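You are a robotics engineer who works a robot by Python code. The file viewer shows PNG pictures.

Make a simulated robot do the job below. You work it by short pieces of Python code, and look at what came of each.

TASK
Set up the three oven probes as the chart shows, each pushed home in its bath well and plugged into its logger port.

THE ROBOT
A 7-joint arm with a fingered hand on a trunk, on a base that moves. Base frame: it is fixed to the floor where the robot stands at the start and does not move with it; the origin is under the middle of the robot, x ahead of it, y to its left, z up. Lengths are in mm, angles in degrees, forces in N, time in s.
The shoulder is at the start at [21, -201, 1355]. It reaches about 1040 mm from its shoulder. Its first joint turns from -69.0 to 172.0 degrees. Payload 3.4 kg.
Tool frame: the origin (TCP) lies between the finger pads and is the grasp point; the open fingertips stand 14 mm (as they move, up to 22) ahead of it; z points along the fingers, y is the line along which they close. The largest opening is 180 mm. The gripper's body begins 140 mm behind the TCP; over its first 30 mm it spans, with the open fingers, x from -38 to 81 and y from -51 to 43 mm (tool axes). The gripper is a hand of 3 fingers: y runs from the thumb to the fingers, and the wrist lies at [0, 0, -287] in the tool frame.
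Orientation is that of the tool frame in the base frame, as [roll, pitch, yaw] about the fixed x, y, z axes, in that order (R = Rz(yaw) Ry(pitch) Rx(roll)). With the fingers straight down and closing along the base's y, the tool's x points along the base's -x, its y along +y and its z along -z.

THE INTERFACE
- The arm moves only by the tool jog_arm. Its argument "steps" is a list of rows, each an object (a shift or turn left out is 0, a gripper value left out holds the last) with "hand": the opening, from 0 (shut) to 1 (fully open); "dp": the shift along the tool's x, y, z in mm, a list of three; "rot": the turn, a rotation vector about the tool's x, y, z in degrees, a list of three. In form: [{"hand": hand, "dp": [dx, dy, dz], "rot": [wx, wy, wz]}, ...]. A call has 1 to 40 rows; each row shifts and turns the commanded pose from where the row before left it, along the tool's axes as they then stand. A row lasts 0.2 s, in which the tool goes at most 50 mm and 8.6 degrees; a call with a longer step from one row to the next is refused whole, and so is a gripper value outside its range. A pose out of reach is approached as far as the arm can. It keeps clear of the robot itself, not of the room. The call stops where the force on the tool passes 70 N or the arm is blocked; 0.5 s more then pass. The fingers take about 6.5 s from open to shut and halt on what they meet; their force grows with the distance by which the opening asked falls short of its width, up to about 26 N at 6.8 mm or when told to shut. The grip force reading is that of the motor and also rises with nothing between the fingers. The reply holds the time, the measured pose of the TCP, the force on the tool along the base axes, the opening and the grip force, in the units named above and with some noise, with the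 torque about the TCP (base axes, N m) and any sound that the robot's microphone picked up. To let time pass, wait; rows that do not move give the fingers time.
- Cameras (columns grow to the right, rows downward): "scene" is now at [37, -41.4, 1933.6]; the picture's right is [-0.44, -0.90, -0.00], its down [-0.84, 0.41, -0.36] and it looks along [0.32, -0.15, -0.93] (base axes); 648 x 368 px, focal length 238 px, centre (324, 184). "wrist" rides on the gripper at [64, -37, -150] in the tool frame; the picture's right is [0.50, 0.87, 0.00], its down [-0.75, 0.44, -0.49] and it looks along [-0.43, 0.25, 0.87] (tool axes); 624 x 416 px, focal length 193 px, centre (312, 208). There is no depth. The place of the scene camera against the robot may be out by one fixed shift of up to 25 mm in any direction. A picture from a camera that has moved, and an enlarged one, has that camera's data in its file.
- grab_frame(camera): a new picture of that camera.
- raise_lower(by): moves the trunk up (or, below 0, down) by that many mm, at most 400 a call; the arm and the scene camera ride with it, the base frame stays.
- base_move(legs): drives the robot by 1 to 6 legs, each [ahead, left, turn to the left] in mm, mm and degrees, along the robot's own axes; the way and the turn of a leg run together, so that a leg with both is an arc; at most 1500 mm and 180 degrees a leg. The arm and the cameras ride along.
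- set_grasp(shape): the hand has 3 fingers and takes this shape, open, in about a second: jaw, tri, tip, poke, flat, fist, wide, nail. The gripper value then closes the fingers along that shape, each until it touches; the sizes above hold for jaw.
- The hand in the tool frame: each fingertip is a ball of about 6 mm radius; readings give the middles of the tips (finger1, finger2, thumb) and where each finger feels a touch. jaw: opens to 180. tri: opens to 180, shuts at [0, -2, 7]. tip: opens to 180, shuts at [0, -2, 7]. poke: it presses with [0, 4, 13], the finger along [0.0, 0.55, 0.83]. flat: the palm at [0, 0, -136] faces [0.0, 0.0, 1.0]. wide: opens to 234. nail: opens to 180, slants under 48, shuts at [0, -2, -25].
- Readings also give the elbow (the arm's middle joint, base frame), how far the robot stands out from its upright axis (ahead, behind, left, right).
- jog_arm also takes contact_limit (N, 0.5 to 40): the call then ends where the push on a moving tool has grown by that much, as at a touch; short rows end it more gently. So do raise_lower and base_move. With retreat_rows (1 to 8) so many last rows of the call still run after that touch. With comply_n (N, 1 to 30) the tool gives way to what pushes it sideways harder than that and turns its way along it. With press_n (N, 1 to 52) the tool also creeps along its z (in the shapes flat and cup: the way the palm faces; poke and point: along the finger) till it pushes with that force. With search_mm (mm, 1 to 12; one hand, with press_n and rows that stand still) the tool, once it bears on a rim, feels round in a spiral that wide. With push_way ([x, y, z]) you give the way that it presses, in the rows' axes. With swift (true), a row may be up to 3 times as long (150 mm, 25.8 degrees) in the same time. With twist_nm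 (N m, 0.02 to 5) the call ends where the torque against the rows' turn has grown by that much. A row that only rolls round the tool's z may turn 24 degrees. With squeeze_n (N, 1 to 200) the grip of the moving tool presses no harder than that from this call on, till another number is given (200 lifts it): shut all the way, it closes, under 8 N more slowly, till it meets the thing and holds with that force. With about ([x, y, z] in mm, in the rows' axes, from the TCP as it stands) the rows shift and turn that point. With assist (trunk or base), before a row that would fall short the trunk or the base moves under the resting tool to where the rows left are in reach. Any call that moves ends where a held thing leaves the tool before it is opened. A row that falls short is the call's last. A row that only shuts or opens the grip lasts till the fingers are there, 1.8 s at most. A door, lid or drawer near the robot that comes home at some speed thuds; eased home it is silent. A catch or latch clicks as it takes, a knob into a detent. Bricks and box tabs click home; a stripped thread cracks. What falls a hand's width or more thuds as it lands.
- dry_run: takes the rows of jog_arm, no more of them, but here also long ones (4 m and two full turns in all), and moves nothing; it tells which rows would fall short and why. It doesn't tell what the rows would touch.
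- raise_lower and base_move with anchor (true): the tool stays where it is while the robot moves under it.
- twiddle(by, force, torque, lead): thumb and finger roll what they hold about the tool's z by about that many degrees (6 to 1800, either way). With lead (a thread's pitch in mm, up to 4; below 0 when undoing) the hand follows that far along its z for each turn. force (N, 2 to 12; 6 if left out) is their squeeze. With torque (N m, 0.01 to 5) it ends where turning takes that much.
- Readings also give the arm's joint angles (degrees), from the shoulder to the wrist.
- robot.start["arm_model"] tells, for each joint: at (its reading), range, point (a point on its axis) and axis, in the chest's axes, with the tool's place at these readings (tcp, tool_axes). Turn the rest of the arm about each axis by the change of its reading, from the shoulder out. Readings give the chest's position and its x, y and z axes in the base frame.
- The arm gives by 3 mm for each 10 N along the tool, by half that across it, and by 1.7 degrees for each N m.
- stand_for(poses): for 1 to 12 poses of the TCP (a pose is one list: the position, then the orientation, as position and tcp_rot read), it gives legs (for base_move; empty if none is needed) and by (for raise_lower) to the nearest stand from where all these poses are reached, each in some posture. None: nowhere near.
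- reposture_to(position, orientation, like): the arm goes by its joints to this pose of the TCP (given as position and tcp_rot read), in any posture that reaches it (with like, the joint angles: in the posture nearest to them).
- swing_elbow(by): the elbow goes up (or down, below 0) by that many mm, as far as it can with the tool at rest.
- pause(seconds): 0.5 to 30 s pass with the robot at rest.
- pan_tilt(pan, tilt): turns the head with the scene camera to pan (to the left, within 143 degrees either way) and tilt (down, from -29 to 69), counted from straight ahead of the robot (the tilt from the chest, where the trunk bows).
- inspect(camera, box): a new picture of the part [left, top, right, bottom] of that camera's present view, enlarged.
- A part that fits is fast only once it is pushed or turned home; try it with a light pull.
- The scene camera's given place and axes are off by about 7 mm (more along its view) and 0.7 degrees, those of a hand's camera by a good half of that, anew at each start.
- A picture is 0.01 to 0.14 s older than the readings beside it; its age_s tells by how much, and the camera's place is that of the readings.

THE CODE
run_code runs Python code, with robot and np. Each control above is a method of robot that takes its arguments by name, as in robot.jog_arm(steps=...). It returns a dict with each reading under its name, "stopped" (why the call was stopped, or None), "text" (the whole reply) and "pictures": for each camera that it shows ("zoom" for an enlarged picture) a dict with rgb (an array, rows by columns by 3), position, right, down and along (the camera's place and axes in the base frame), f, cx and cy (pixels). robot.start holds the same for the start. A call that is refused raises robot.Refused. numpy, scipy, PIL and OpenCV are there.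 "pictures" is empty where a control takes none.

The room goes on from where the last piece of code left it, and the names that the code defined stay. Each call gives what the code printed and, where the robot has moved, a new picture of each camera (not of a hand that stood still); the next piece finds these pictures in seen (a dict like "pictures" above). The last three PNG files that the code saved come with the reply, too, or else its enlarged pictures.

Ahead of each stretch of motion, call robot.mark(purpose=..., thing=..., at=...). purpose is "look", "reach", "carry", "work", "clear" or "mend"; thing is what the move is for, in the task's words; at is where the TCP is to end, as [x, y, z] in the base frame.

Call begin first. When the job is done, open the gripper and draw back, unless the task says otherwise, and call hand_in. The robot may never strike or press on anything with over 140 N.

Request:
begin()

```text
The code runs in /workdir/runs/start0.
clock: 0.0
position: [400.9, -504.9, 1206.9]
tcp_rot: [179.8, -0.2, -179.9]
contact_force: [0.7, 0.5, 0.2]
torque: [-0.01, 0.0, 0.01]
grip_width: 179.9
grip_force: 0.0
shape: jaw
fingertips: [[82.9, 47.6, 7.1], [-82.6, 48.5, 7.7], [0.1, -96.4, 7.5]]
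joint angles: [0.6, 127.2, -15.8, 97.0, -53.6, 73.5, 86.2]
elbow: [51.8, -512.6, 1581.2]
trunk travel left (down, up): [-461.0, 82.0]
robot x, y, heading: [1.6, -4.8, 0.3]
stands out: [493.0, 256.0, 236.0, 625.0]
chest position: [4.3, -7.6, 1354.1]
chest axes: [[1.0, 0.0, -0.005], [0.0, 1.0, 0.006], [0.005, -0.006, 1.0]]
head pan, tilt: [-26.0, 68.8]
at 0 s; pictures: scene, wrist
```

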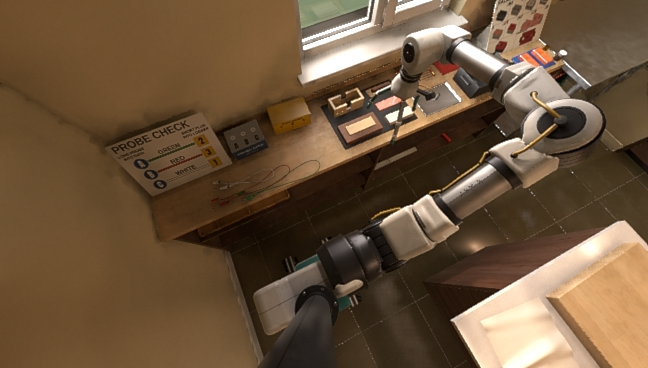

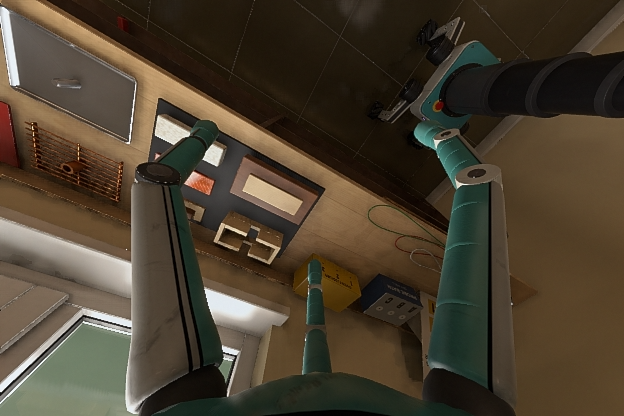

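```python
from PIL import Image
print(robot.start.keys())
for k,v in robot.start['pictures'].items():
    print(k,{a:b for a,b in v.items() if a!='rgb'})
print(robot.start['arm_model'])
def save(p,name):
    Image.fromarray(np.asarray(p['rgb']).astype(np.uint8)).save(name)
Z={}
for n,b in dict(chart=[100,105,240,200],box=[215,90,320,165],leads=[200,145,330,220]).items():
    r=robot.inspect(camera='scene',box=b)
    Z[n]=r['pictures']['zoom']; save(Z[n],n+'.png'); print(Z[n]['rgb'].shape,{a:b for a,b in Z[n].items() if a!='rgb'})
```

```text
dict_keys(['stopped', 'text', 'clock', 'position', 'tcp_rot', 'contact_force', 'torque', 'grip_width', 'grip_force', 'shape', 'fingertips', 'joint angles', 'elbow', 'trunk travel left (down, up)', 'robot x, y, heading', 'stands out', 'chest position', 'chest axes', 'head pan, tilt', 'pictures', 'arm_model'])
scene {'position': array([  37. ,  -41.4, 1933.6]), 'right': array([-0.4383, -0.8988, -0.0048]), 'down': array([-0.8383,  0.4107, -0.3587]), 'along': array([ 0.3243, -0.1532, -0.9335]), 'f': 237.6, 'cx': 324.0, 'cy': 184.0, 'age_s': 0.089}
wrist {'position': array([ 336.9, -542.2, 1356.6]), 'right': array([-0.4999,  0.866 ,  0.0022]), 'down': array([0.7548, 0.4344, 0.4916]), 'along': array([ 0.4247,  0.2475, -0.8708]), 'f': 193.3, 'cx': 312.0, 'cy': 208.0, 'age_s': 0.107}
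{'at': [0.59, 127.16, -15.81, 97.03, -53.56, 73.51, 86.16], 'range': [[-66.0, 170.0], [-23.0, 147.0], [-147.0, 147.0], [2.0, 144.0], [-164.0, 164.0], [-115.0, 115.0], [-172.0, 172.0]], 'point': [[18.0, -117.9, 1.3], [18.0, -192.8, 1.8], [17.2, -284.4, 72.0], [46.2, -503.4, 229.4], [158.7, -537.0, 216.5], [394.6, -487.1, 148.7], [394.9, -487.7, 93.7]], 'axis': [[0.0, -1.0, 0.006], [-0.9999, 0.0, -0.0119], [-0.0072, -0.7933, 0.6088], [0.2634, 0.5858, 0.7664], [0.9583, -0.0675, -0.2777], [0.0672, 0.9977, -0.0106], [0.0056, -0.011, -0.9999]], 'slides': [False, False, False, False, False, False, False], 'tcp': [396.2, -490.3, -138.5], 'tool_axes': [[-1.0, 0.0002, -0.0056], [0.0003, 0.9999, -0.011], [0.0056, -0.011, -0.9999]]}
(368, 648, 3) {'position': array([  37. ,  -41.4, 1933.6]), 'right': array([-0.4383, -0.8988, -0.0048]), 'down': array([-0.8383,  0.4107, -0.3587]), 'along': array([ 0.3243, -0.1532, -0.9335]), 'f': 920.4, 'cx': 920.5, 'cy': 306.0, 'age_s': 0.089}
(368, 648, 3) {'position': array([  37. ,  -41.4, 1933.6]), 'right': array([-0.4383, -0.8988, -0.0048]), 'down': array([-0.8383,  0.4107, -0.3587]), 'along': array([ 0.3243, -0.1532, -0.9335]), 'f': 1165.8, 'cx': 601.2, 'cy': 461.2, 'age_s': 0.089}
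(368, 648, 3) {'position': array([  37. ,  -41.4, 1933.6]), 'right': array([-0.4383, -0.8988, -0.0048]), 'down': array([-0.8383,  0.4107, -0.3587]), 'along': array([ 0.3243, -0.1532, -0.9335]), 'f': 1165.8, 'cx': 613.5, 'cy': 191.4, 'age_s': 0.089}
at 0 s; pictures: chart.png, box.png, leads.png
```

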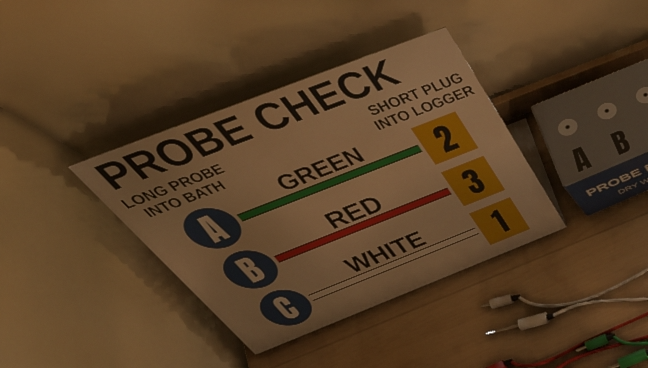

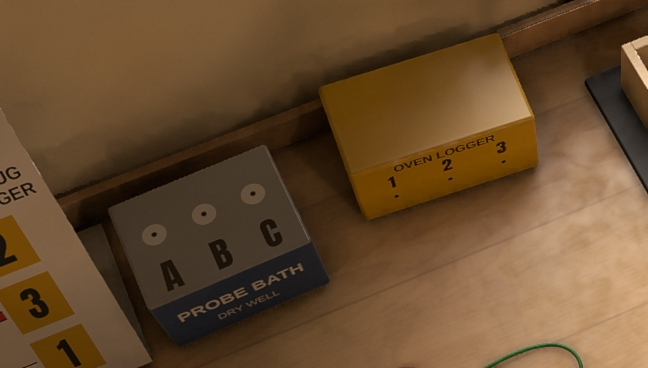

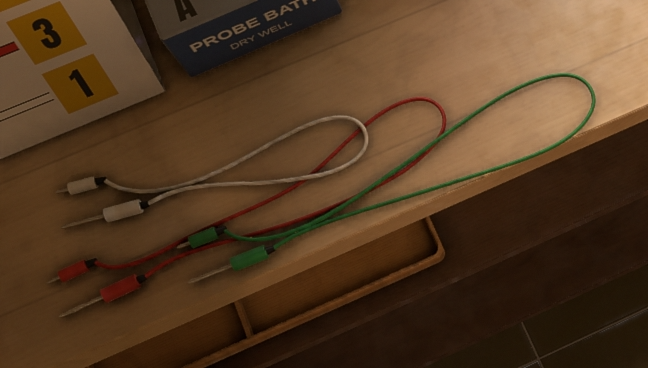

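```python
def zoom(cam,b,name=None):
    r=robot.inspect(camera=cam,box=[float(x) for x in b]); p=r['pictures']['zoom']
    if name: Z[name]=p; save(p,name+'.png')
    return p
zoom('scene',[205,175,275,215],'plugs')
zoom('wrist',[280,235,440,341],'wbox')
zoom('wrist',[350,185,470,285],'wleads')
for n in ['plugs','wbox','wleads']: print({a:b for a,b in Z[n].items() if a!='rgb'})
```

```text
{'position': array([  37. ,  -41.4, 1933.6]), 'right': array([-0.4383, -0.8988, -0.0048]), 'down': array([-0.8383,  0.4107, -0.3587]), 'along': array([ 0.3243, -0.1532, -0.9335]), 'f': 2185.8, 'cx': 1096.8, 'cy': 82.8, 'age_s': 0.089}
{'position': array([ 336.9, -542.2, 1356.6]), 'right': array([-0.4999,  0.866 ,  0.0022]), 'down': array([0.7548, 0.4344, 0.4916]), 'along': array([ 0.4247,  0.2475, -0.8708]), 'f': 753.7, 'cx': 124.8, 'cy': -104.0, 'age_s': 0.107}
{'position': array([ 336.9, -542.2, 1356.6]), 'right': array([-0.4999,  0.866 ,  0.0022]), 'down': array([0.7548, 0.4344, 0.4916]), 'along': array([ 0.4247,  0.2475, -0.8708]), 'f': 804.0, 'cx': -95.7, 'cy': 95.7, 'age_s': 0.107}
at 0 s; pictures: plugs.png, wbox.png, wleads.png
```

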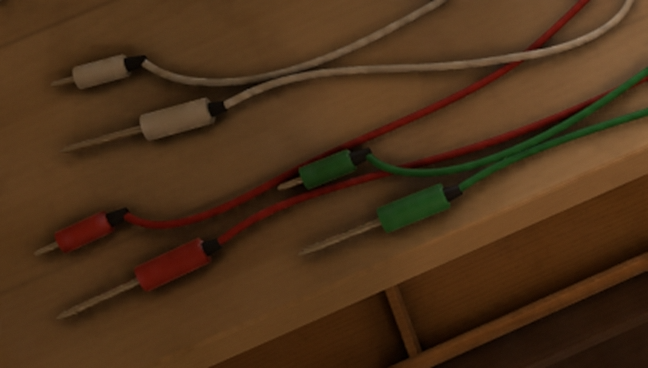

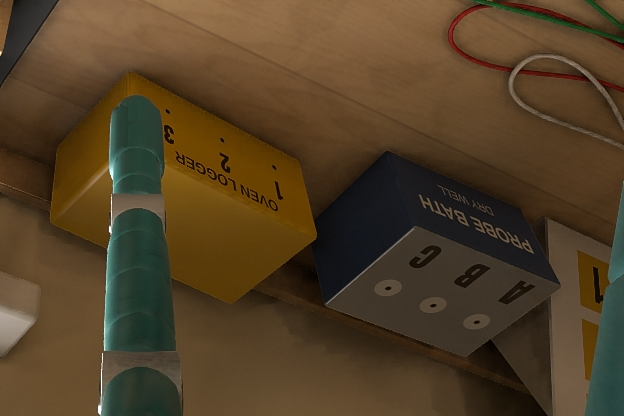

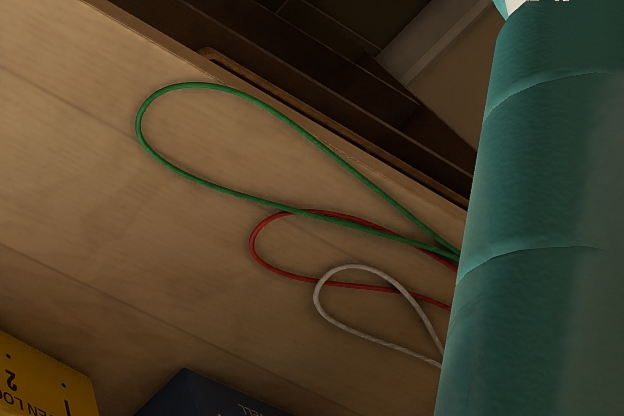

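```python
np.set_printoptions(precision=1,suppress=True,linewidth=160)
def ray(p,u,v):
    d=np.array(p['along'])+np.array(p['right'])*(u-p['cx'])/p['f']+np.array(p['down'])*(v-p['cy'])/p['f']
    return np.array(p['position'],float),d/np.linalg.norm(d)
def tri(*obs):
    A=np.zeros((3,3));b=np.zeros(3);rs=[ray(*o) for o in obs]
    for o,d in rs:
        M=np.eye(3)-np.outer(d,d);A+=M;b+=M@o
    x=np.linalg.solve(A,b)
    return x,[round(float(np.linalg.norm(np.cross(x-o,d))),1) for o,d in rs]
def onz(p,u,v,z):
    o,d=ray(p,u,v);return o+d*(z-o[2])/d[2]
def proj(p,X):
    d=np.array(X,float)-p['position'];z=d@p['along']
    return np.array([p['cx']+p['f']*(d@p['right'])/z,p['cy']+p['f']*(d@p['down'])/z])
pts=dict(A=((154,235),(477,322)),B=((204,214),(433,305)),C=((253,194),(388,289)),
 bath_ftr=((309,243),(414,226)),bath_ftl=((152,310),(560,285)),bath_btr=((265,145),(325,305)),bath_fbr=((329,281),(387,151)),
 p1=((397,196),(274,167)),p2=((450,179),(222,140)),p3=((504,161),(168,112)),log_ftl=((351,174),(316,237)),log_btl=((320,86),(232,304)),log_fbr=((538,165),(130,71)),log_btr=((499,34),(50,221)))
for k,(a,b) in pts.items(): print(k,*tri((Z['box'],*a),(Z['wbox'],*b)))
print(tri((Z['leads'],363,126),(Z['wleads'],321,283)),tri((Z['leads'],441,137),(Z['wleads'],296,211)))
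```

```text
A [777.8  87.6 945.3] [8.3, 8.3]
B [779.6  35.9 944.2] [8.5, 8.5]
C [781.  -15.5 943.9] [8.0, 8.0]
bath_ftr [707.3 -45.9 938.3] [8.0, 8.0]
bath_ftl [699.8 115.1 944.1] [8.4, 8.4]
bath_btr [833.2 -45.9 940.3] [8.4, 8.4]
bath_fbr [704.7 -49.  862.3] [10.0, 10.0]
p1 [ 753.8 -149.2  886.5] [9.4, 9.4]
p2 [ 750.3 -207.9  884.2] [9.2, 9.2]
p3 [ 744.7 -268.2  885.3] [9.5, 9.5]
log_ftl [ 760.7 -111.7  940.4] [9.5, 9.5]
log_btl [ 875.8 -121.7  940.6] [9.4, 9.4]
log_fbr [ 744.2 -306.2  855.2] [9.5, 9.5]
log_btr [ 862.8 -317.9  933.3] [8.2, 8.2]
(array([568.4, -22.3, 869.5]), [10.3, 10.3]) (array([525.2, -88.1, 865.9]), [10.0, 10.0])
at 0 s; pictures: none, as the robot has not moved
```

```python
from scipy.spatial.transform import Rotation as Rot
def pose(r): return np.array(r['position'],float),Rot.from_euler('xyz',r['tcp_rot'],degrees=True).as_matrix()
P,R=pose(robot.start)
S0=robot.start['pictures']['scene'];W0=robot.start['pictures']['wrist']
for t in robot.start['fingertips']:
    X=P+R@np.array(t);print(X,proj(S0,X),proj(W0,X))
zoom('scene',[345,50,485,150],'hand')
for t in robot.start['fingertips']:
    print(proj(Z['hand'],P+R@np.array(t)))
for k,uv in dict(wplug_tip=(52,84),wplug_a=(75,78),wplug_b=(126,66),wplug_c=(143,61),wprobe_tip=(63,150),wprobe_a=(142,128),wprobe_b=(210,112),wprobe_c=(226,105),
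  rplug_tip=(35,253),rplug_a=(57,243),rplug_b=(108,223),rprobe_tip=(58,319),rprobe_a=(139,280),rprobe_b=(205,252),
  gplug_tip=(278,187),gplug_a=(301,179),gplug_b=(352,161),gprobe_tip=(300,252),gprobe_a=(381,221),gprobe_b=(445,197),edge1=(205,366),edge2=(647,172)).items():
    print(k,onz(Z['plugs'],*uv,866))
zoom('scene',[100,100,400,368],'room')
```

```text
[ 317.9 -457.4 1200.3] [396.  143.4] [419.1 137.5]
[ 483.4 -456.2 1199.1] [372.  109.3] [312.8 269.7]
[ 400.9 -601.3 1199.1] [416.8 111.5] [204.2 137.3]
[254.  343.9]
[165.8 218.2]
[330.4 226.2]
wplug_tip [648.3 275.7 866. ]
wplug_a [646.3 263.9 866. ]
wplug_b [641.  237.8 866. ]
wplug_c [639.8 228.9 866. ]
wprobe_tip [610.1 281.  866. ]
wprobe_a [603.8 240.5 866. ]
wprobe_b [596.7 205.9 866. ]
wprobe_c [596.8 197.2 866. ]
rplug_tip [562.3 309.7 866. ]
rplug_a [562.6 298.1 866. ]
rplug_b [561.4 271.5 866. ]
rprobe_tip [523.5 309.  866. ]
rprobe_a [525.2 266.2 866. ]
rprobe_b [524.7 231.6 866. ]
gplug_tip [541.7 187.1 866. ]
gplug_a [540.6 175.  866. ]
gplug_b [538.4 148.2 866. ]
gprobe_tip [503.4 188.1 866. ]
gprobe_a [500.9 145.5 866. ]
gprobe_b [498.7 111.6 866. ]
edge1 [467.6 249.8 866. ]
edge2 [465.6  13.3 866. ]
at 0 s; pictures: hand.png, room.png
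```

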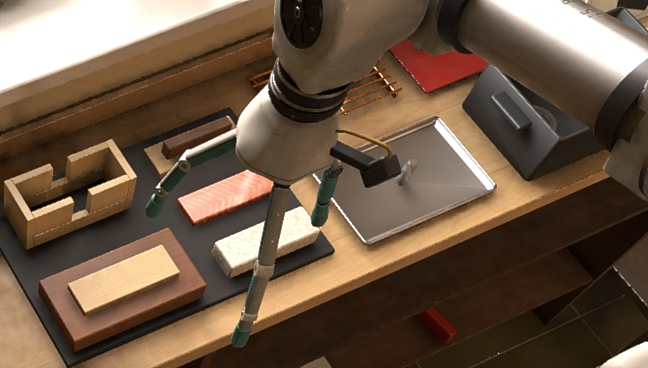

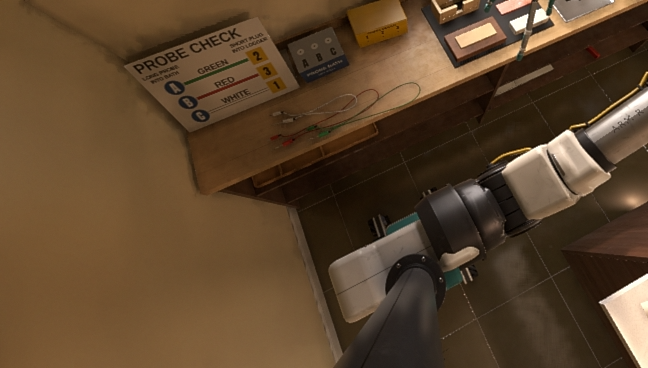

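```python
from PIL import ImageDraw
def mont(ims,name,cols=2):
    ims=[Image.fromarray(np.asarray(i['rgb']).astype(np.uint8)) if isinstance(i,dict) else i for i in ims]
    w=max(i.width for i in ims);h=max(i.height for i in ims);rows=(len(ims)+cols-1)//cols
    M=Image.new('RGB',(w*cols,h*rows))
    for k,i in enumerate(ims): M.paste(i,((k%cols)*w,(k//cols)*h))
    M.save(name)
def marked(p,Xs=(),gain=1.0,uvs=()):
    a=np.asarray(p['rgb']).astype(float)
    im=Image.fromarray((255*np.clip(a/255,0,1)**(1/gain)).astype(np.uint8));d=ImageDraw.Draw(im)
    for u,v in [proj(p,X) for X in Xs]+list(uvs):
        d.line([u-4,v,u+4,v],fill=(255,0,255));d.line([u,v-4,u,v+4],fill=(255,0,255))
    return im
def zat(cam,uv,name=None,k=6):
    w,h=(648,368) if cam=='scene' else (624,416)
    u=np.clip(uv[0],w/k/2,w-w/k/2);v=np.clip(uv[1],h/k/2,h-h/k/2)
    return zoom(cam,[u-w/k/2,v-h/k/2,u+w/k/2,v+h/k/2],name)
tipsW=[P+R@np.array(t) for t in robot.start['fingertips']]
wt=[zat('wrist',proj(W0,X)) for X in tipsW]
st=zat('scene',(392,122))
mont([marked(p,tipsW,1.3) for p in wt+[st]],'tips.png')
```

```text
at 0 s; pictures: tips.png
```

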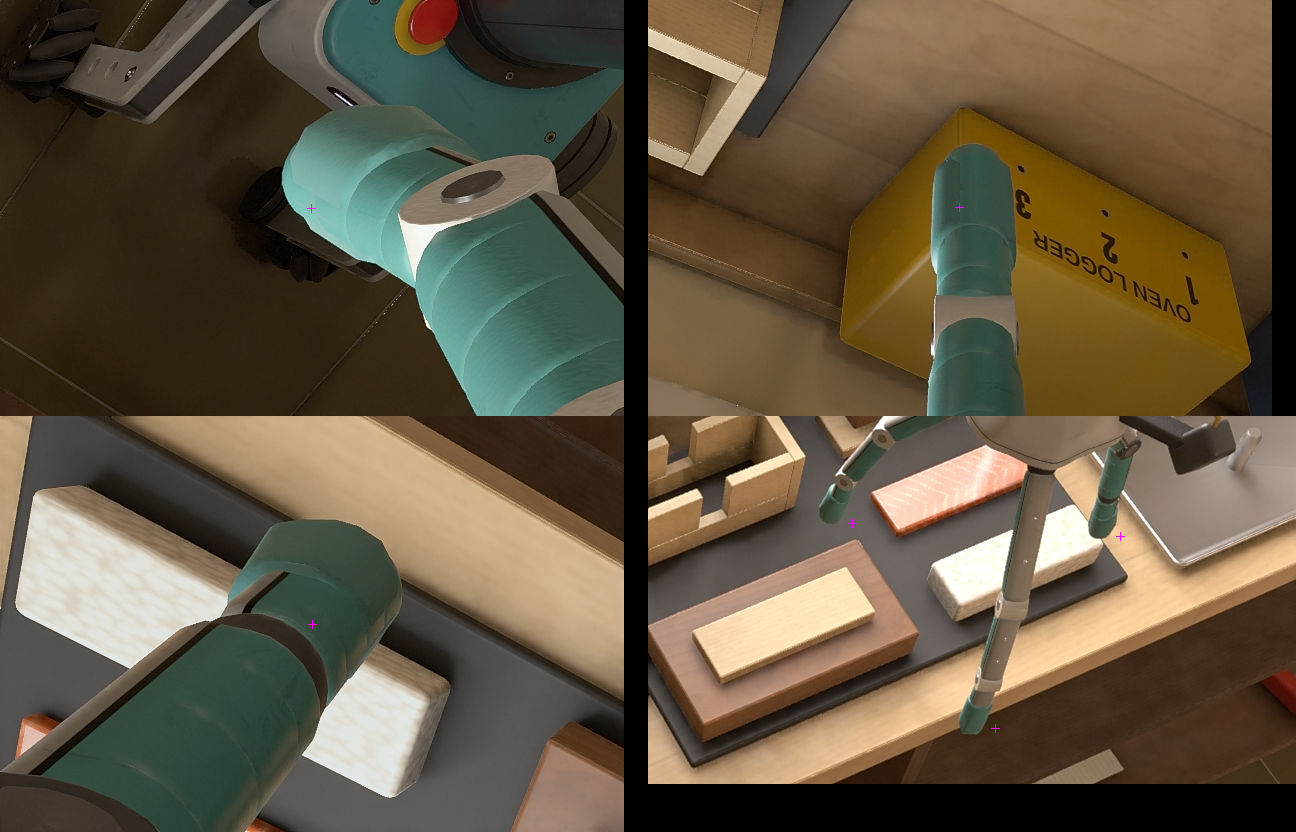

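```python
from scipy.spatial.transform import Slerp
def unit(v): v=np.array(v,float);return v/np.linalg.norm(v)
def eul(R): return [float(x) for x in Rot.from_matrix(R).as_euler('xyz',degrees=True)]
def rv(axis,deg): return Rot.from_rotvec(unit(axis)*np.radians(deg)).as_matrix()
def frame(z,ydir):
    z=unit(z);y=unit(np.array(ydir,float)-z*(z@np.array(ydir,float)));return np.column_stack([np.cross(y,z),y,z])
def p6(P,R): return [float(x) for x in P]+eul(R)
def relrow(P0,R0,P1,R1): return dict(dp=[float(x) for x in R0.T@(np.array(P1)-P0)],rot=[float(x) for x in np.degrees(Rot.from_matrix(R0.T@R1).as_rotvec())])
print('wall',onz(S0,230,255,0),onz(S0,258,360,0),'wheels',onz(S0,290,257,80),onz(S0,325,238,80),'cab foot',onz(S0,240,248,0),onz(S0,365,190,0))
print('drawer',tri((Z['leads'],443,257),(Z['wleads'],207,48)))
def chuck(az,al,top):  # tool z along azimuth az, dipped al; finger 'top' uppermost
    z=np.array([np.cos(np.radians(az))*np.cos(np.radians(al)),np.sin(np.radians(az))*np.cos(np.radians(al)),-np.sin(np.radians(al))])
    up=np.array([np.cos(np.radians(az))*np.sin(np.radians(al)),np.sin(np.radians(az))*np.sin(np.radians(al)),np.cos(np.radians(al))])
    Rr=frame(z,-up)
    return Rr@rv([0,0,1],{'thumb':0,'f1':-120,'f2':120}[top])
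for top in ['thumb','f1']:
    ps=[p6([490,120,868],chuck(90,25,top)),p6([552,275,868],chuck(90,25,top)),p6([770,80,1030],chuck(60,90,top)),p6([770,80,960],chuck(60,90,top)),p6([725,-270,885],chuck(0,20,top)),p6([725,-150,885],chuck(0,20,top))]
    print(top,robot.stand_for(poses=ps)['text'])
ps=[p6([490,120,872],frame([0,0,-1],[1,0,0])),p6([552,275,872],frame([0,0,-1],[1,0,0])),p6([635,240,872],frame([0,0,-1],[1,0,0])),p6([725,-270,892],frame([0,0,-1],[0,1,0])),p6([770,80,970],frame([1,0,0],[0,1,0]))]
print(robot.stand_for(poses=ps)['text'])
```

```text
wall [497.1 563.8   0. ] [-245.3  605.4    0. ] wheels [267.1 139.2  80. ] [ 277.9 -157.6   80. ] cab foot [513.5 476.    0. ] [ 503.3 -652.     0. ]
drawer (array([522.1, -42.1, 543.9]), [12.1, 12.1])
thumb legs: [[225.0, 0.0, 0.0]]
by: 0.0
f1 legs: [[225.0, 0.0, 0.0]]
by: 0.0
code6:20: UserWarning: Gimbal lock detected. Setting third angle to zero since it is not possible to uniquely determine all angles.
  ps=[p6([490,120,872],frame([0,0,-1],[1,0,0])),p6([552,275,872],frame([0,0,-1],[1,0,0])),p6([635,240,872],frame([0,0,-1],[1,0,0])),p6([725,-270,892],frame([0,0,-1],[0,1,0])),p6([770,80,970],frame([1,0,0],[0,1,0]))]
legs: [[150.0, 75.0, 0.0]]
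by: -100.0
at 0 s; pictures: scene, wrist
```

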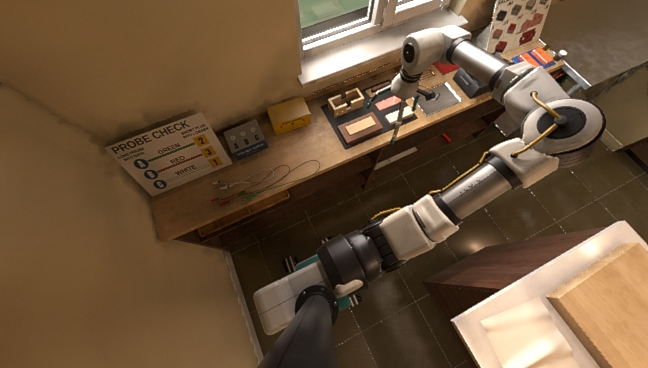

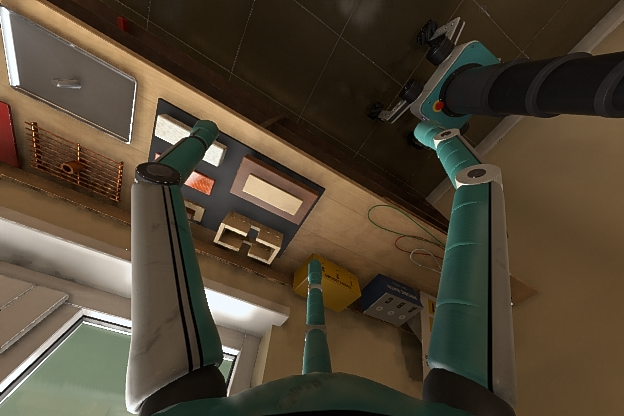

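```python
import warnings;warnings.filterwarnings('ignore')
from scipy.optimize import least_squares
AM=robot.start['arm_model'];Q0=np.array(AM['at']);LIM=np.array(AM['range']);JP=np.array(AM['point']);JA=np.array([unit(a) for a in AM['axis']])
def rod(a,t):
    K=np.array([[0,-a[2],a[1]],[a[2],0,-a[0]],[-a[1],a[0],0]]);return np.eye(3)+np.sin(t)*K+(1-np.cos(t))*K@K
def fk(q,C,CR=np.eye(3)):
    Rm=np.eye(3);t=np.zeros(3);js=[]
    for i in range(7):
        js.append(C+CR@(Rm@JP[i]+t))
        Ri=rod(JA[i],np.radians(q[i]-Q0[i]));t=t+Rm@(JP[i]-Ri@JP[i]);Rm=Rm@Ri
    return C+CR@(Rm@np.array(AM['tcp'])+t),CR@Rm@np.array(AM['tool_axes']).T,js
def ik(P,R,C,q0,w=0.02):
    def f(q):
        p,r,js=fk(q,C);return np.r_[p-P,5*np.degrees(Rot.from_matrix(R.T@r).as_rotvec()),w*(q-q0)]
    s=least_squares(f,np.clip(q0,LIM[:,0]+1.1,LIM[:,1]-1.1),bounds=(LIM[:,0]+1,LIM[:,1]-1),max_nfev=60)
    return s.x,np.linalg.norm(s.fun[:6]),fk(s.x,C)[2][3]
def track(poses,C,q,n=4):
    p0,r0,_=fk(q,C)
    for nm,p1,r1 in poses:
        sl=Slerp([0,1],Rot.from_matrix([r0,r1]));em=0
        for s in np.linspace(0,1,n+1)[1:]:
            q,e,el=ik(p0+(np.array(p1)-p0)*s,sl(s).as_matrix(),C,q,0.1);em=max(em,e)
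        print(nm,q,round(e,1),round(em,1),'elbow',el);p0,r0=np.array(p1,float),r1
    return q
C=np.array([134,60,1300.])
for top in ['f1','thumb']:
    print(top)
    track([('mid',[500,-200,1100],frame([0,0,-1],[-1,0,0]) if top=='thumb' else frame([0,0,-1],[0,1,0])),('pick',[490,120,868],chuck(90,25,top)),('bath',[770,80,1030],chuck(90,80,top)),('pick',[552,275,868],chuck(90,25,top)),('p3',[725,-270,885],chuck(0,20,top)),('p1',[725,-150,885],chuck(0,20,top))],C,Q0)
for sg in [1,-1]:
    print(sg)
    track([('pick',[490,120,872],frame([0,0,-1],[sg,0,0])),('bath',[770,80,970],frame([1,0,0],[0,sg,0])),('pick',[552,275,872],frame([0,0,-1],[sg,0,0])),('p3',[725,-270,892],frame([0,0,-1],[0,-sg,0]))],C,Q0)
```

```text
f1
mid [-14.2 141.4   1.6 123.5 -50.   52.4 117. ] 0.1 0.1 elbow [ 256.8 -370.6 1587.3]
pick [-65.  146.   16.7 137.6  93.6  24.8  32.8] 87.6 87.6 elbow [ 458.6 -339.7 1412.6]
bath [-65.  146.   61.  107.6 106.9 -51.   36. ] 87.0 87.0 elbow [ 461.7 -324.  1430.7]
pick [-65.  146.   37.  135.1 114.8  11.2  26.4] 181.4 181.4 elbow [ 461.5 -331.3 1419.6]
p3 [-65.  137.7   9.8 123.7 159.3  62.7  29. ] 49.3 106.4 elbow [ 426.5 -387.2 1396.9]
p1 [-65.  146.   14.6 128.2 163.   64.7  30.2] 84.3 84.3 elbow [ 458.1 -340.7 1412. ]
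thumb
mid [-19.  128.7  14.1 122.2 -61.4  64.4  36.9] 0.0 0.0 elbow [ 261.4 -427.  1526.6]
pick [ -65.   146.    23.3  118.9 -126.6  -24.2   21. ] 97.4 97.4 elbow [ 459.8 -336.8 1414.5]
bath [ -54.7  146.    31.1  108.2 -163.    -9.3   62.1] 219.7 219.7 elbow [ 435.6 -333.3 1470.5]
pick [ -65.   146.    45.5  124.2 -163.    -4.7   70.3] 188.5 188.5 elbow [ 462.  -328.3 1423.2]
p3 [ -65.   108.9   37.   117.4 -163.    34.3   91.4] 102.3 127.8 elbow [ 292.4 -490.3 1341.3]
p1 [ -65.   146.    31.5  123.7 -163.    61.   128.3] 100.0 103.4 elbow [ 461.  -333.4 1417.4]
1
pick [-65.  146.   42.3 143.   69.9 -41.1 108.9] 121.4 121.4 elbow [ 461.9 -329.4 1421.8]
bath [-65.  146.   21.9 126.4 -20.9 -65.1  55.5] 180.2 184.9 elbow [ 459.6 -337.5 1414.1]
pick [-65.  146.   48.9 138.7  73.  -34.9 106.9] 235.9 235.9 elbow [ 462.1 -327.2 1424.8]
p3 [-65.  143.2  29.6  93.6 114.3 -46.8 126. ] 0.2 143.9 elbow [ 451.4 -350.1 1412.4]
-1
pick [-65.  146.   44.7 122.9 -84.7  39.4  77.8] 130.8 130.8 elbow [ 462.  -328.6 1422.9]
bath [ -65.   146.    51.8  127.1 -163.    64.    26.9] 187.4 187.4 elbow [ 462.1 -326.4 1426.2]
pick [-65.  146.   49.1 118.7 -77.2  33.4  71.1] 245.7 245.7 elbow [ 462.1 -327.2 1424.9]
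p3 [-65.  146.   14.9  75.7 -40.   45.2  95.2] 1.7 153.6 elbow [ 458.2 -340.5 1412.1]
at 0 s; pictures: none, as the robot has not moved
```

```python
rng=np.random.default_rng(0)
def sols(P,R,C,n=14):
    out=[]
    for i in range(n):
        q0=np.array([rng.uniform(20,130),rng.uniform(10,70),rng.uniform(-120,60),90,rng.uniform(-150,150),rng.uniform(-80,80),rng.uniform(-150,150)])
        q,e,el=ik(np.array(P,float),R,C,q0)
        if e<2: out.append((q,el))
    for q,el in sorted(out,key=lambda a:a[1][2]): print('  ',q,el)
C=np.array([134,60,1300.])
print('L+');sols([490,120,872],frame([0,0,-1],[1,0,0]),C)
print('C f1');sols([490,120,868],chuck(90,25,'f1'),C)
```

```text
L+
   [  42.9   16.9  -72.4  125.8   51.6 -114.    93. ] [ 416.  -216.9 1032.9]
   [  42.7   15.3  -58.5  108.7 -131.7  113.7 -109. ] [ 421.5 -209.5 1036.2]
   [  71.6   20.1  -91.1  106.3 -108.5   87.5  -93.3] [ 505.3 -235.9 1185.1]
   [ 73.3  21.7 -99.8 127.2  68.  -86.7 107.4] [ 504.1 -246.5 1191.7]
   [  77.3   21.2 -103.5  127.3   69.5  -82.9  108.7] [ 511.4 -243.4 1214.5]
   [  91.7   15.1 -113.6  105.7  -94.9   66.9  -88.8] [ 531.3 -204.9 1301. ]
   [  93.5   16.3 -118.4  127.6   75.2  -66.1  113.6] [ 529.4 -213.5 1310.8]
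C f1
   [ -8.2   3.7  -5.5 124.4  67.9 -94.4  -3.5] [ 129.4 -156.9  917.1]
   [  6.3  42.4 -38.3 125.1  85.  -51.1   6. ] [ 210.1 -379.2 1010.3]
   [  9.8  45.4 -43.1 125.1  86.6 -46.8   6.4] [ 224.1 -392.9 1025.7]
   [ 30.9  54.6 -69.4 125.1  94.5 -29.4   6.2] [ 289.3 -430.  1097.2]
   [  58.2   54.3 -113.7  112.7   -8.7   15.1  109. ] [ 356.5 -428.9 1162.1]
   [  64.4   53.4 -121.4  116.2    9.4   12.5   92.6] [ 371.5 -426.3 1180.4]
   [  75.4   50.4 -131.9  122.5   47.9   10.9   58.8] [ 401.6 -414.8 1216.6]
   [  76.4   50.  -132.8  122.8   51.1   11.1   56.2] [ 404.8 -413.  1220.2]
   [  83.7   44.3 -127.3  111.1 -163.   -16.8  -76.9] [ 441.5 -383.3 1252. ]
   [  85.1   42.9 -130.   109.9 -156.6  -18.3  -82.6] [ 447.8 -377.  1257.9]
at 0 s; pictures: none, as the robot has not moved
```

```python
LOG=[]
def show(r,full=False):
    global last
    last=r;LOG.append(r)
    if full: print(r['text']);return
    print('t',r['clock'],'stop',r['stopped'],'| P',r['position'],r['tcp_rot'],'F',r['contact_force'],'T',r['torque'],'w',r['grip_width'],'gf',r['grip_force'],'\n tips',r['fingertips'],'q',r['joint angles'],'elbow',r['elbow'])
    ex={k:v for k,v in r.items() if k not in robot.start}
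    if ex: print(' ',ex)
robot.mark(purpose='reach',thing='green probe',at=[531,-445,1207])
show(robot.base_move(legs=[[130,60,0]]),True)
```

```text
clock: 2.1
position: [530.9, -443.7, 1207.8]
tcp_rot: [179.8, -0.2, -179.9]
contact_force: [-0.1, 0.4, 0.5]
torque: [0.01, -0.02, -0.01]
grip_width: 179.9
grip_force: 0.0
shape: jaw
fingertips: [[82.9, 47.6, 7.1], [-82.6, 48.5, 7.7], [0.1, -96.4, 7.5]]
joint angles: [0.5, 127.2, -15.8, 96.9, -53.5, 73.6, 86.1]
elbow: [180.0, -454.4, 1578.0]
trunk travel left (down, up): [-461.0, 82.0]
robot x, y, heading: [129.7, 58.9, -0.1]
stands out: [493.0, 285.0, 263.0, 625.0]
chest position: [132.6, 53.0, 1353.4]
chest axes: [[1.0, 0.0002, -0.0052], [-0.0001, 1.0, 0.006], [0.0052, -0.006, 1.0]]
head pan, tilt: [-26.0, 68.8]
at 2 s; pictures: scene, wrist
```

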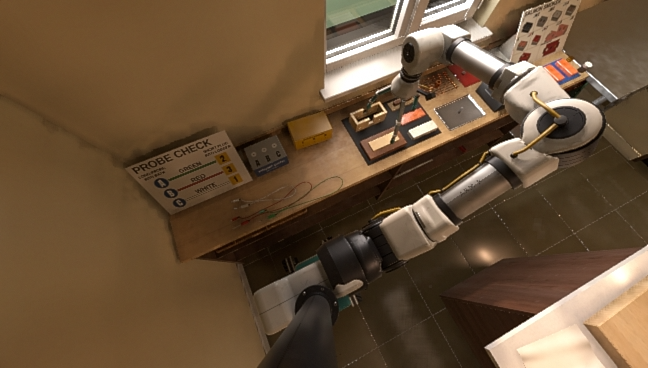

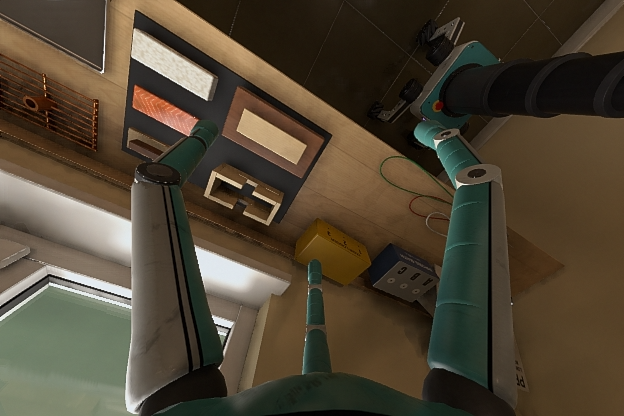

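```python
def cur(cam):
    return robot.grab_frame(camera=cam)['pictures'][cam]
def zX(cam,X,name=None,k=6):
    p=zat(cam,proj(cur(cam),X),None,k);p['read']={a:b for a,b in last.items() if a!='pictures'};p['cam']=cam
    if name: Z[name]=p
    return p
for n in ['box','leads','plugs','hand']: Z[n]['read']=robot.start;Z[n]['cam']='scene'
for n in ['wbox','wleads']: Z[n]['read']=robot.start;Z[n]['cam']='wrist'
a=[zX('scene',[770,40,935],'s1bath'),zX('scene',[790,-200,910],'s1log'),zX('scene',[575,260,866],'s1pl'),zX('scene',[540,140,866],'s1pg')]
mont([marked(p,gain=1.5) for p in a],'m1.png')
b=[zX('wrist',[760,30,925],'w1bath'),zX('wrist',[780,-210,910],'w1log')]
mont([marked(p,gain=1.5) for p in b],'m2.png')
print(robot.grab_frame(camera='wrist').keys())
```

```text
dict_keys(['stopped', 'text', 'taken', 'pictures'])
at 2 s; pictures: m1.png, m2.png
```

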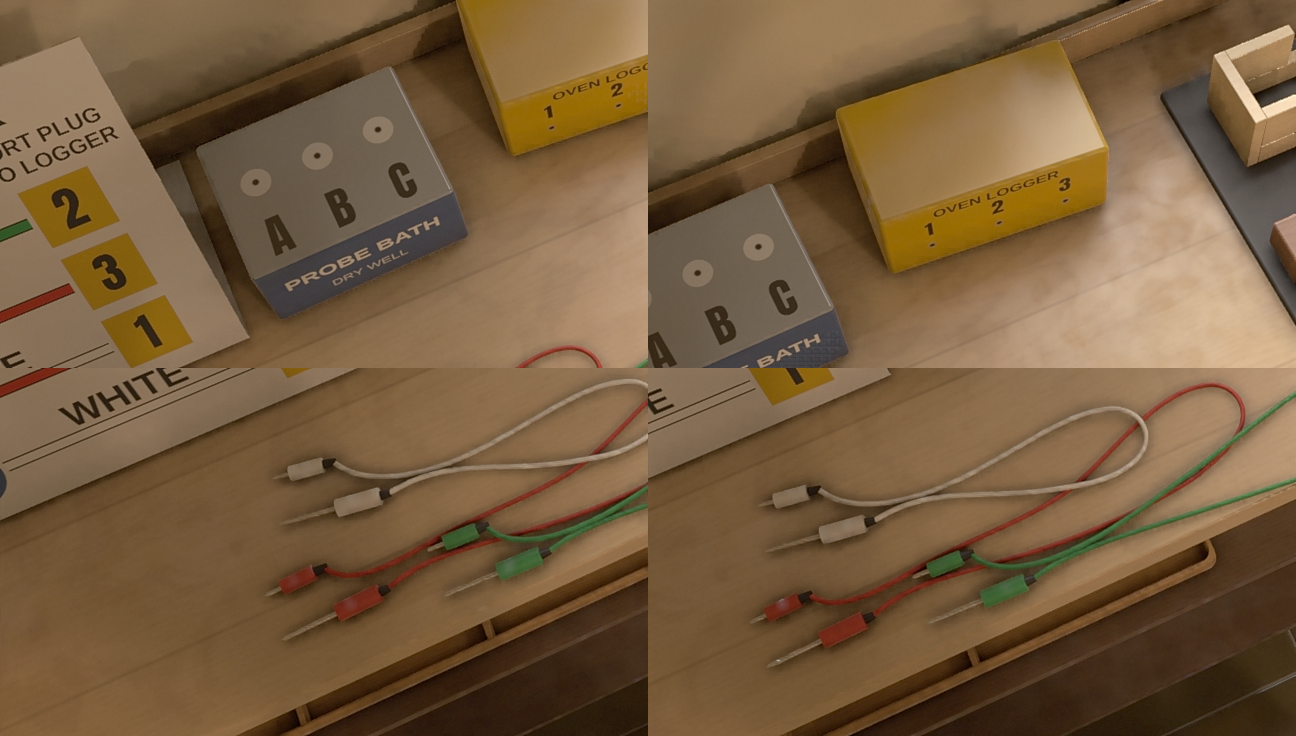

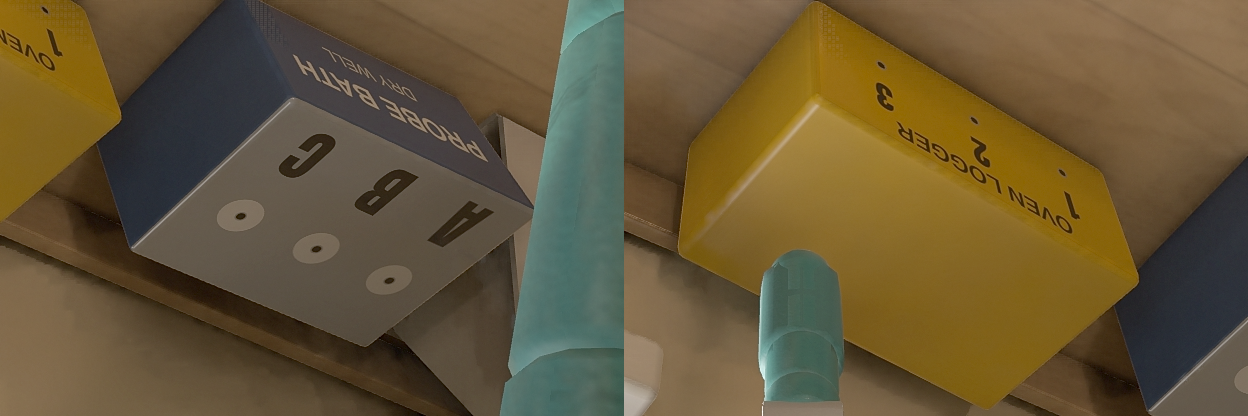

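```python
from scipy.interpolate import PchipInterpolator
from scipy.spatial.transform import RotationSpline
def path(wps,start=None,v=40,w=7,nmin=1,ease=True):
    P0,R0=start if start is not None else pose(last)
    Ps=[np.array(P0,float)]+[np.array(p,float) for p,_ in wps];Rs=[R0]
    for _,r in wps: Rs.append(Rs[-1] if r is None else r)
    T=[0]
    for i in range(len(wps)):
        T.append(T[-1]+max(np.linalg.norm(Ps[i+1]-Ps[i])/v,np.degrees(Rot.from_matrix(Rs[i].T@Rs[i+1]).magnitude())/w,1e-3))
    T=np.array(T);sl=Slerp(T,Rot.from_matrix(Rs));ip=PchipInterpolator(T,np.array(Ps))
    n=max(nmin,int(np.ceil(T[-1]))+(2 if ease else 0))
    while True:
        wt=np.ones(n)
        if ease and n>=5: wt[[0,-1]]=.35;wt[[1,-2]]=.7
        ts=np.clip(np.r_[0,np.cumsum(wt)]/wt.sum()*T[-1],0,T[-1])
        ps=[(ip(t),sl(t).as_matrix()) for t in ts]
        rows=[relrow(*ps[i],*ps[i+1]) for i in range(n)]
        if all(np.linalg.norm(r['dp'])<49.5 and np.linalg.norm(r['rot'])<8.5 for r in rows): return rows
        n+=1
def go(wps,hand=None,v=40,w=7,nmin=1,ease=True,start=None,dry=False,**kw):
    rows=path(wps,start,v,w,nmin,ease)
    if hand is not None: rows[0]['hand']=float(hand)
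    if dry: print(len(rows),robot.dry_run(steps=rows)['text']);return
    r=robot.jog_arm(steps=rows,**kw);show(r);return r
R1=rv([0,0,1],-20)@frame([0,0,-1],[0,1,0])
go([([540,-200,1080],R1)],dry=True,nmin=24)
```

```text
24 every row is in reach
fingertips at the last pose, as now bent (base frame): [[477.0, -126.0, 1072.0], [633.0, -183.0, 1073.0], [506.0, -290.0, 1073.0]]
at 2 s; pictures: scene, wrist
```

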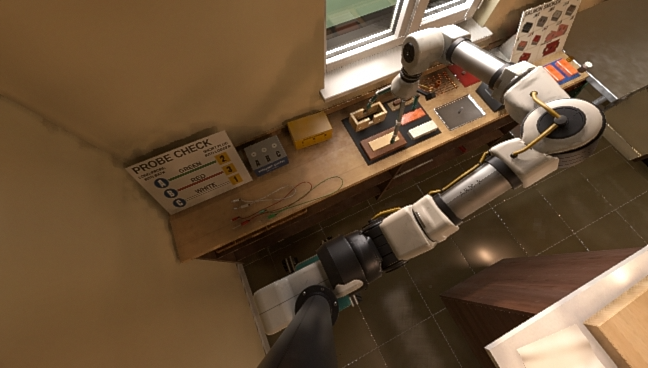

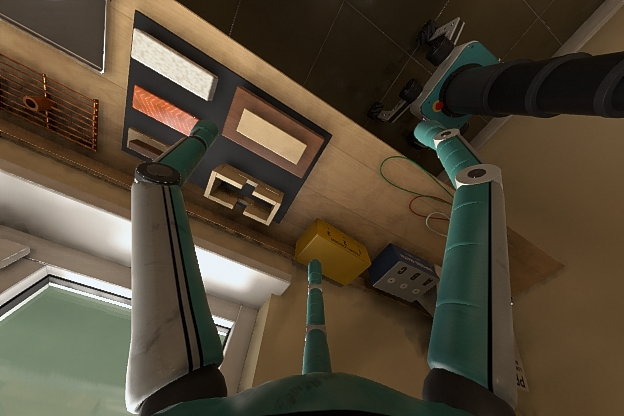

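```python
robot.mark(purpose='reach',thing='green probe',at=[540,-200,1080])
r=go([([540,-200,1080],R1)],hand=0.18,nmin=24)
print(r['text'])
P,R=pose(last)
def tipsw(r=None):
    r=r or last;P,R=pose(r);return [P+R@np.array(t) for t in r['fingertips']]
a=[zX('scene',P+[0,0,70],'s2hand'),zX('wrist',P,'w2hand',3),zX('wrist',[760,30,925],'w2bath'),zX('wrist',[745,-210,900],'w2log',5)]
mont([marked(p,tipsw(),gain=1.5) for p in a],'m1.png')
```

```text
t 8.2 stop None | P [538.4, -199.8, 1079.4] [-180.0, 0.0, 160.1] F [0.3, 0.1, -0.4] T [0.01, -0.02, 0.04] w 31.5 gf 0.2 
 tips [[19.9, 11.1, 7.7], [-21.3, 10.8, 8.3], [0.3, -21.7, 7.4]] q [-32.0, 137.4, 13.5, 117.8, -61.9, 51.0, 147.3] elbow [331.0, -397.5, 1580.1]
  {"joints allow a turn about the tool's z of": [30.0, -330.0]}
clock: 8.2
position: [538.4, -199.8, 1079.4]
tcp_rot: [-180.0, 0.0, 160.1]
contact_force: [0.3, 0.1, -0.4]
torque: [0.01, -0.02, 0.04]
grip_width: 31.5
grip_force: 0.2
shape: jaw
fingertips: [[19.9, 11.1, 7.7], [-21.3, 10.8, 8.3], [0.3, -21.7, 7.4]]
joint angles: [-32.0, 137.4, 13.5, 117.8, -61.9, 51.0, 147.3]
elbow: [331.0, -397.5, 1580.1]
joints allow a turn about the tool's z of: [30.0, -330.0]
trunk travel left (down, up): [-461.0, 82.0]
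robot x, y, heading: [129.7, 58.6, -0.1]
stands out: [509.0, 284.0, 263.0, 549.0]
chest position: [134.3, 53.2, 1354.3]
chest axes: [[1.0, 0.0001, -0.0058], [-0.0001, 1.0, 0.0047], [0.0058, -0.0047, 1.0]]
head pan, tilt: [-26.0, 68.8]
at 8 s; pictures: scene, wrist, m1.png
```

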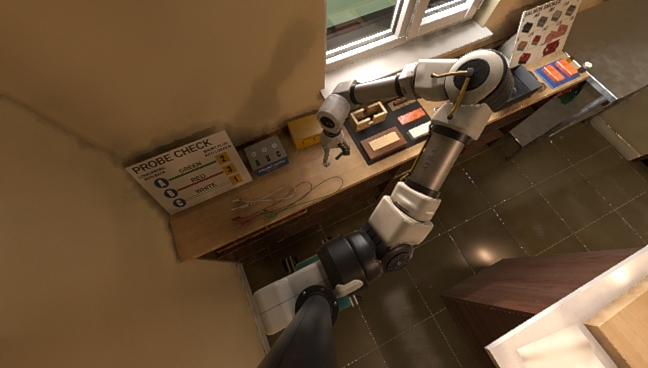

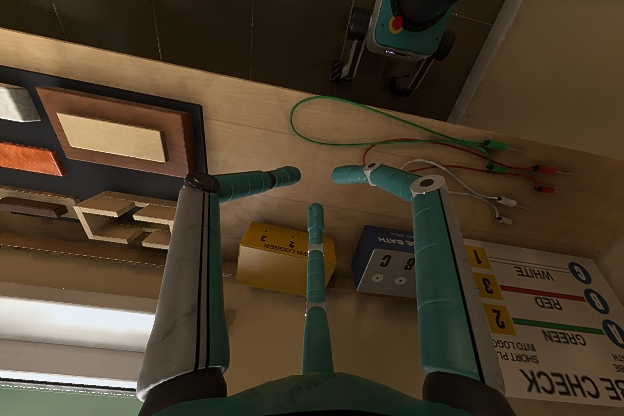

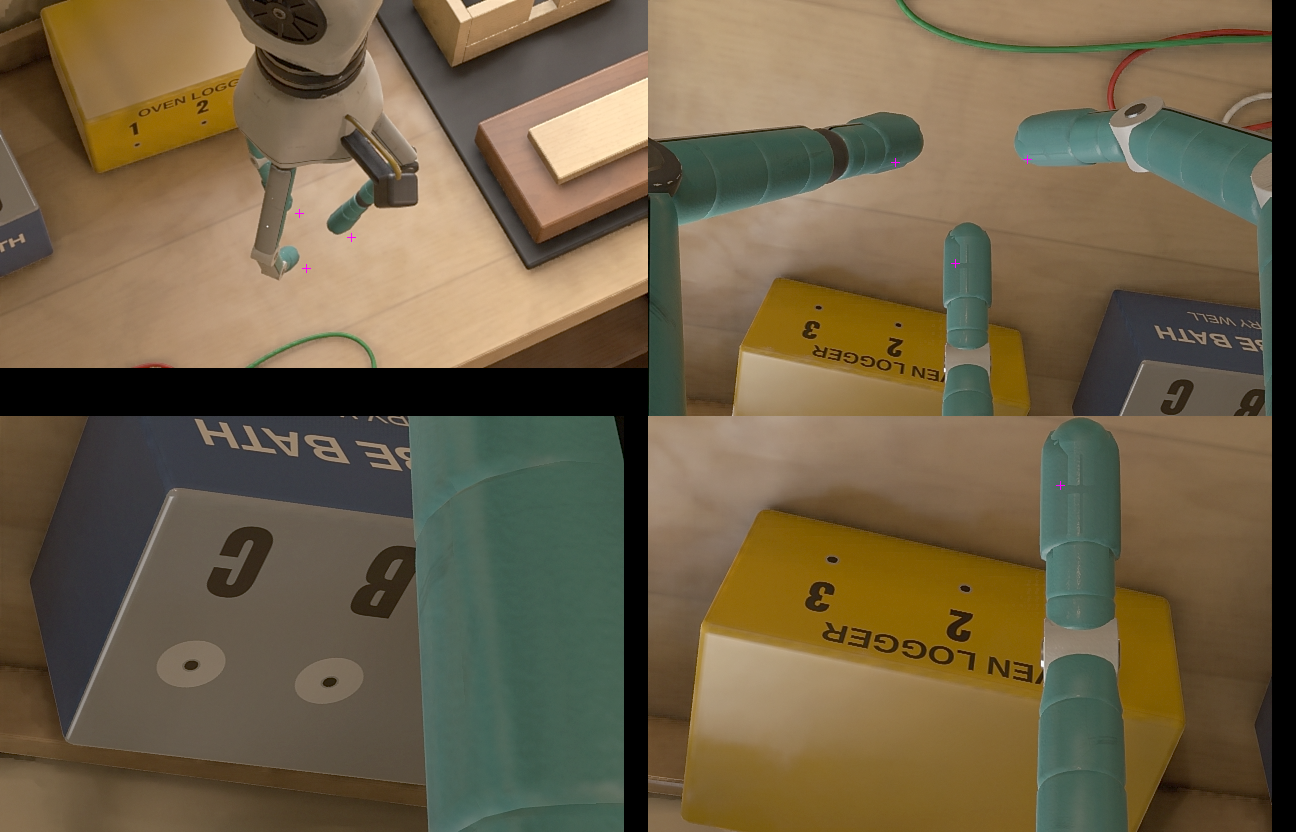

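```python
a=[zX('wrist',[565,190,866],'w2pl',5),zat('wrist',(395,178),'w2f1',4.5),zat('wrist',(240,180),'w2th',4.5),zX('wrist',[560,-20,866],'w2cab',4)]
mont([marked(p,tipsw(),gain=1.6) for p in a],'m1.png')
p=zX('scene',[570,200,866],'s2pl',8)
marked(p,gain=1.6).resize((1296,736),Image.BICUBIC).save('m2.png')
```

```text
at 8 s; pictures: w2th.png, m1.png, m2.png
```

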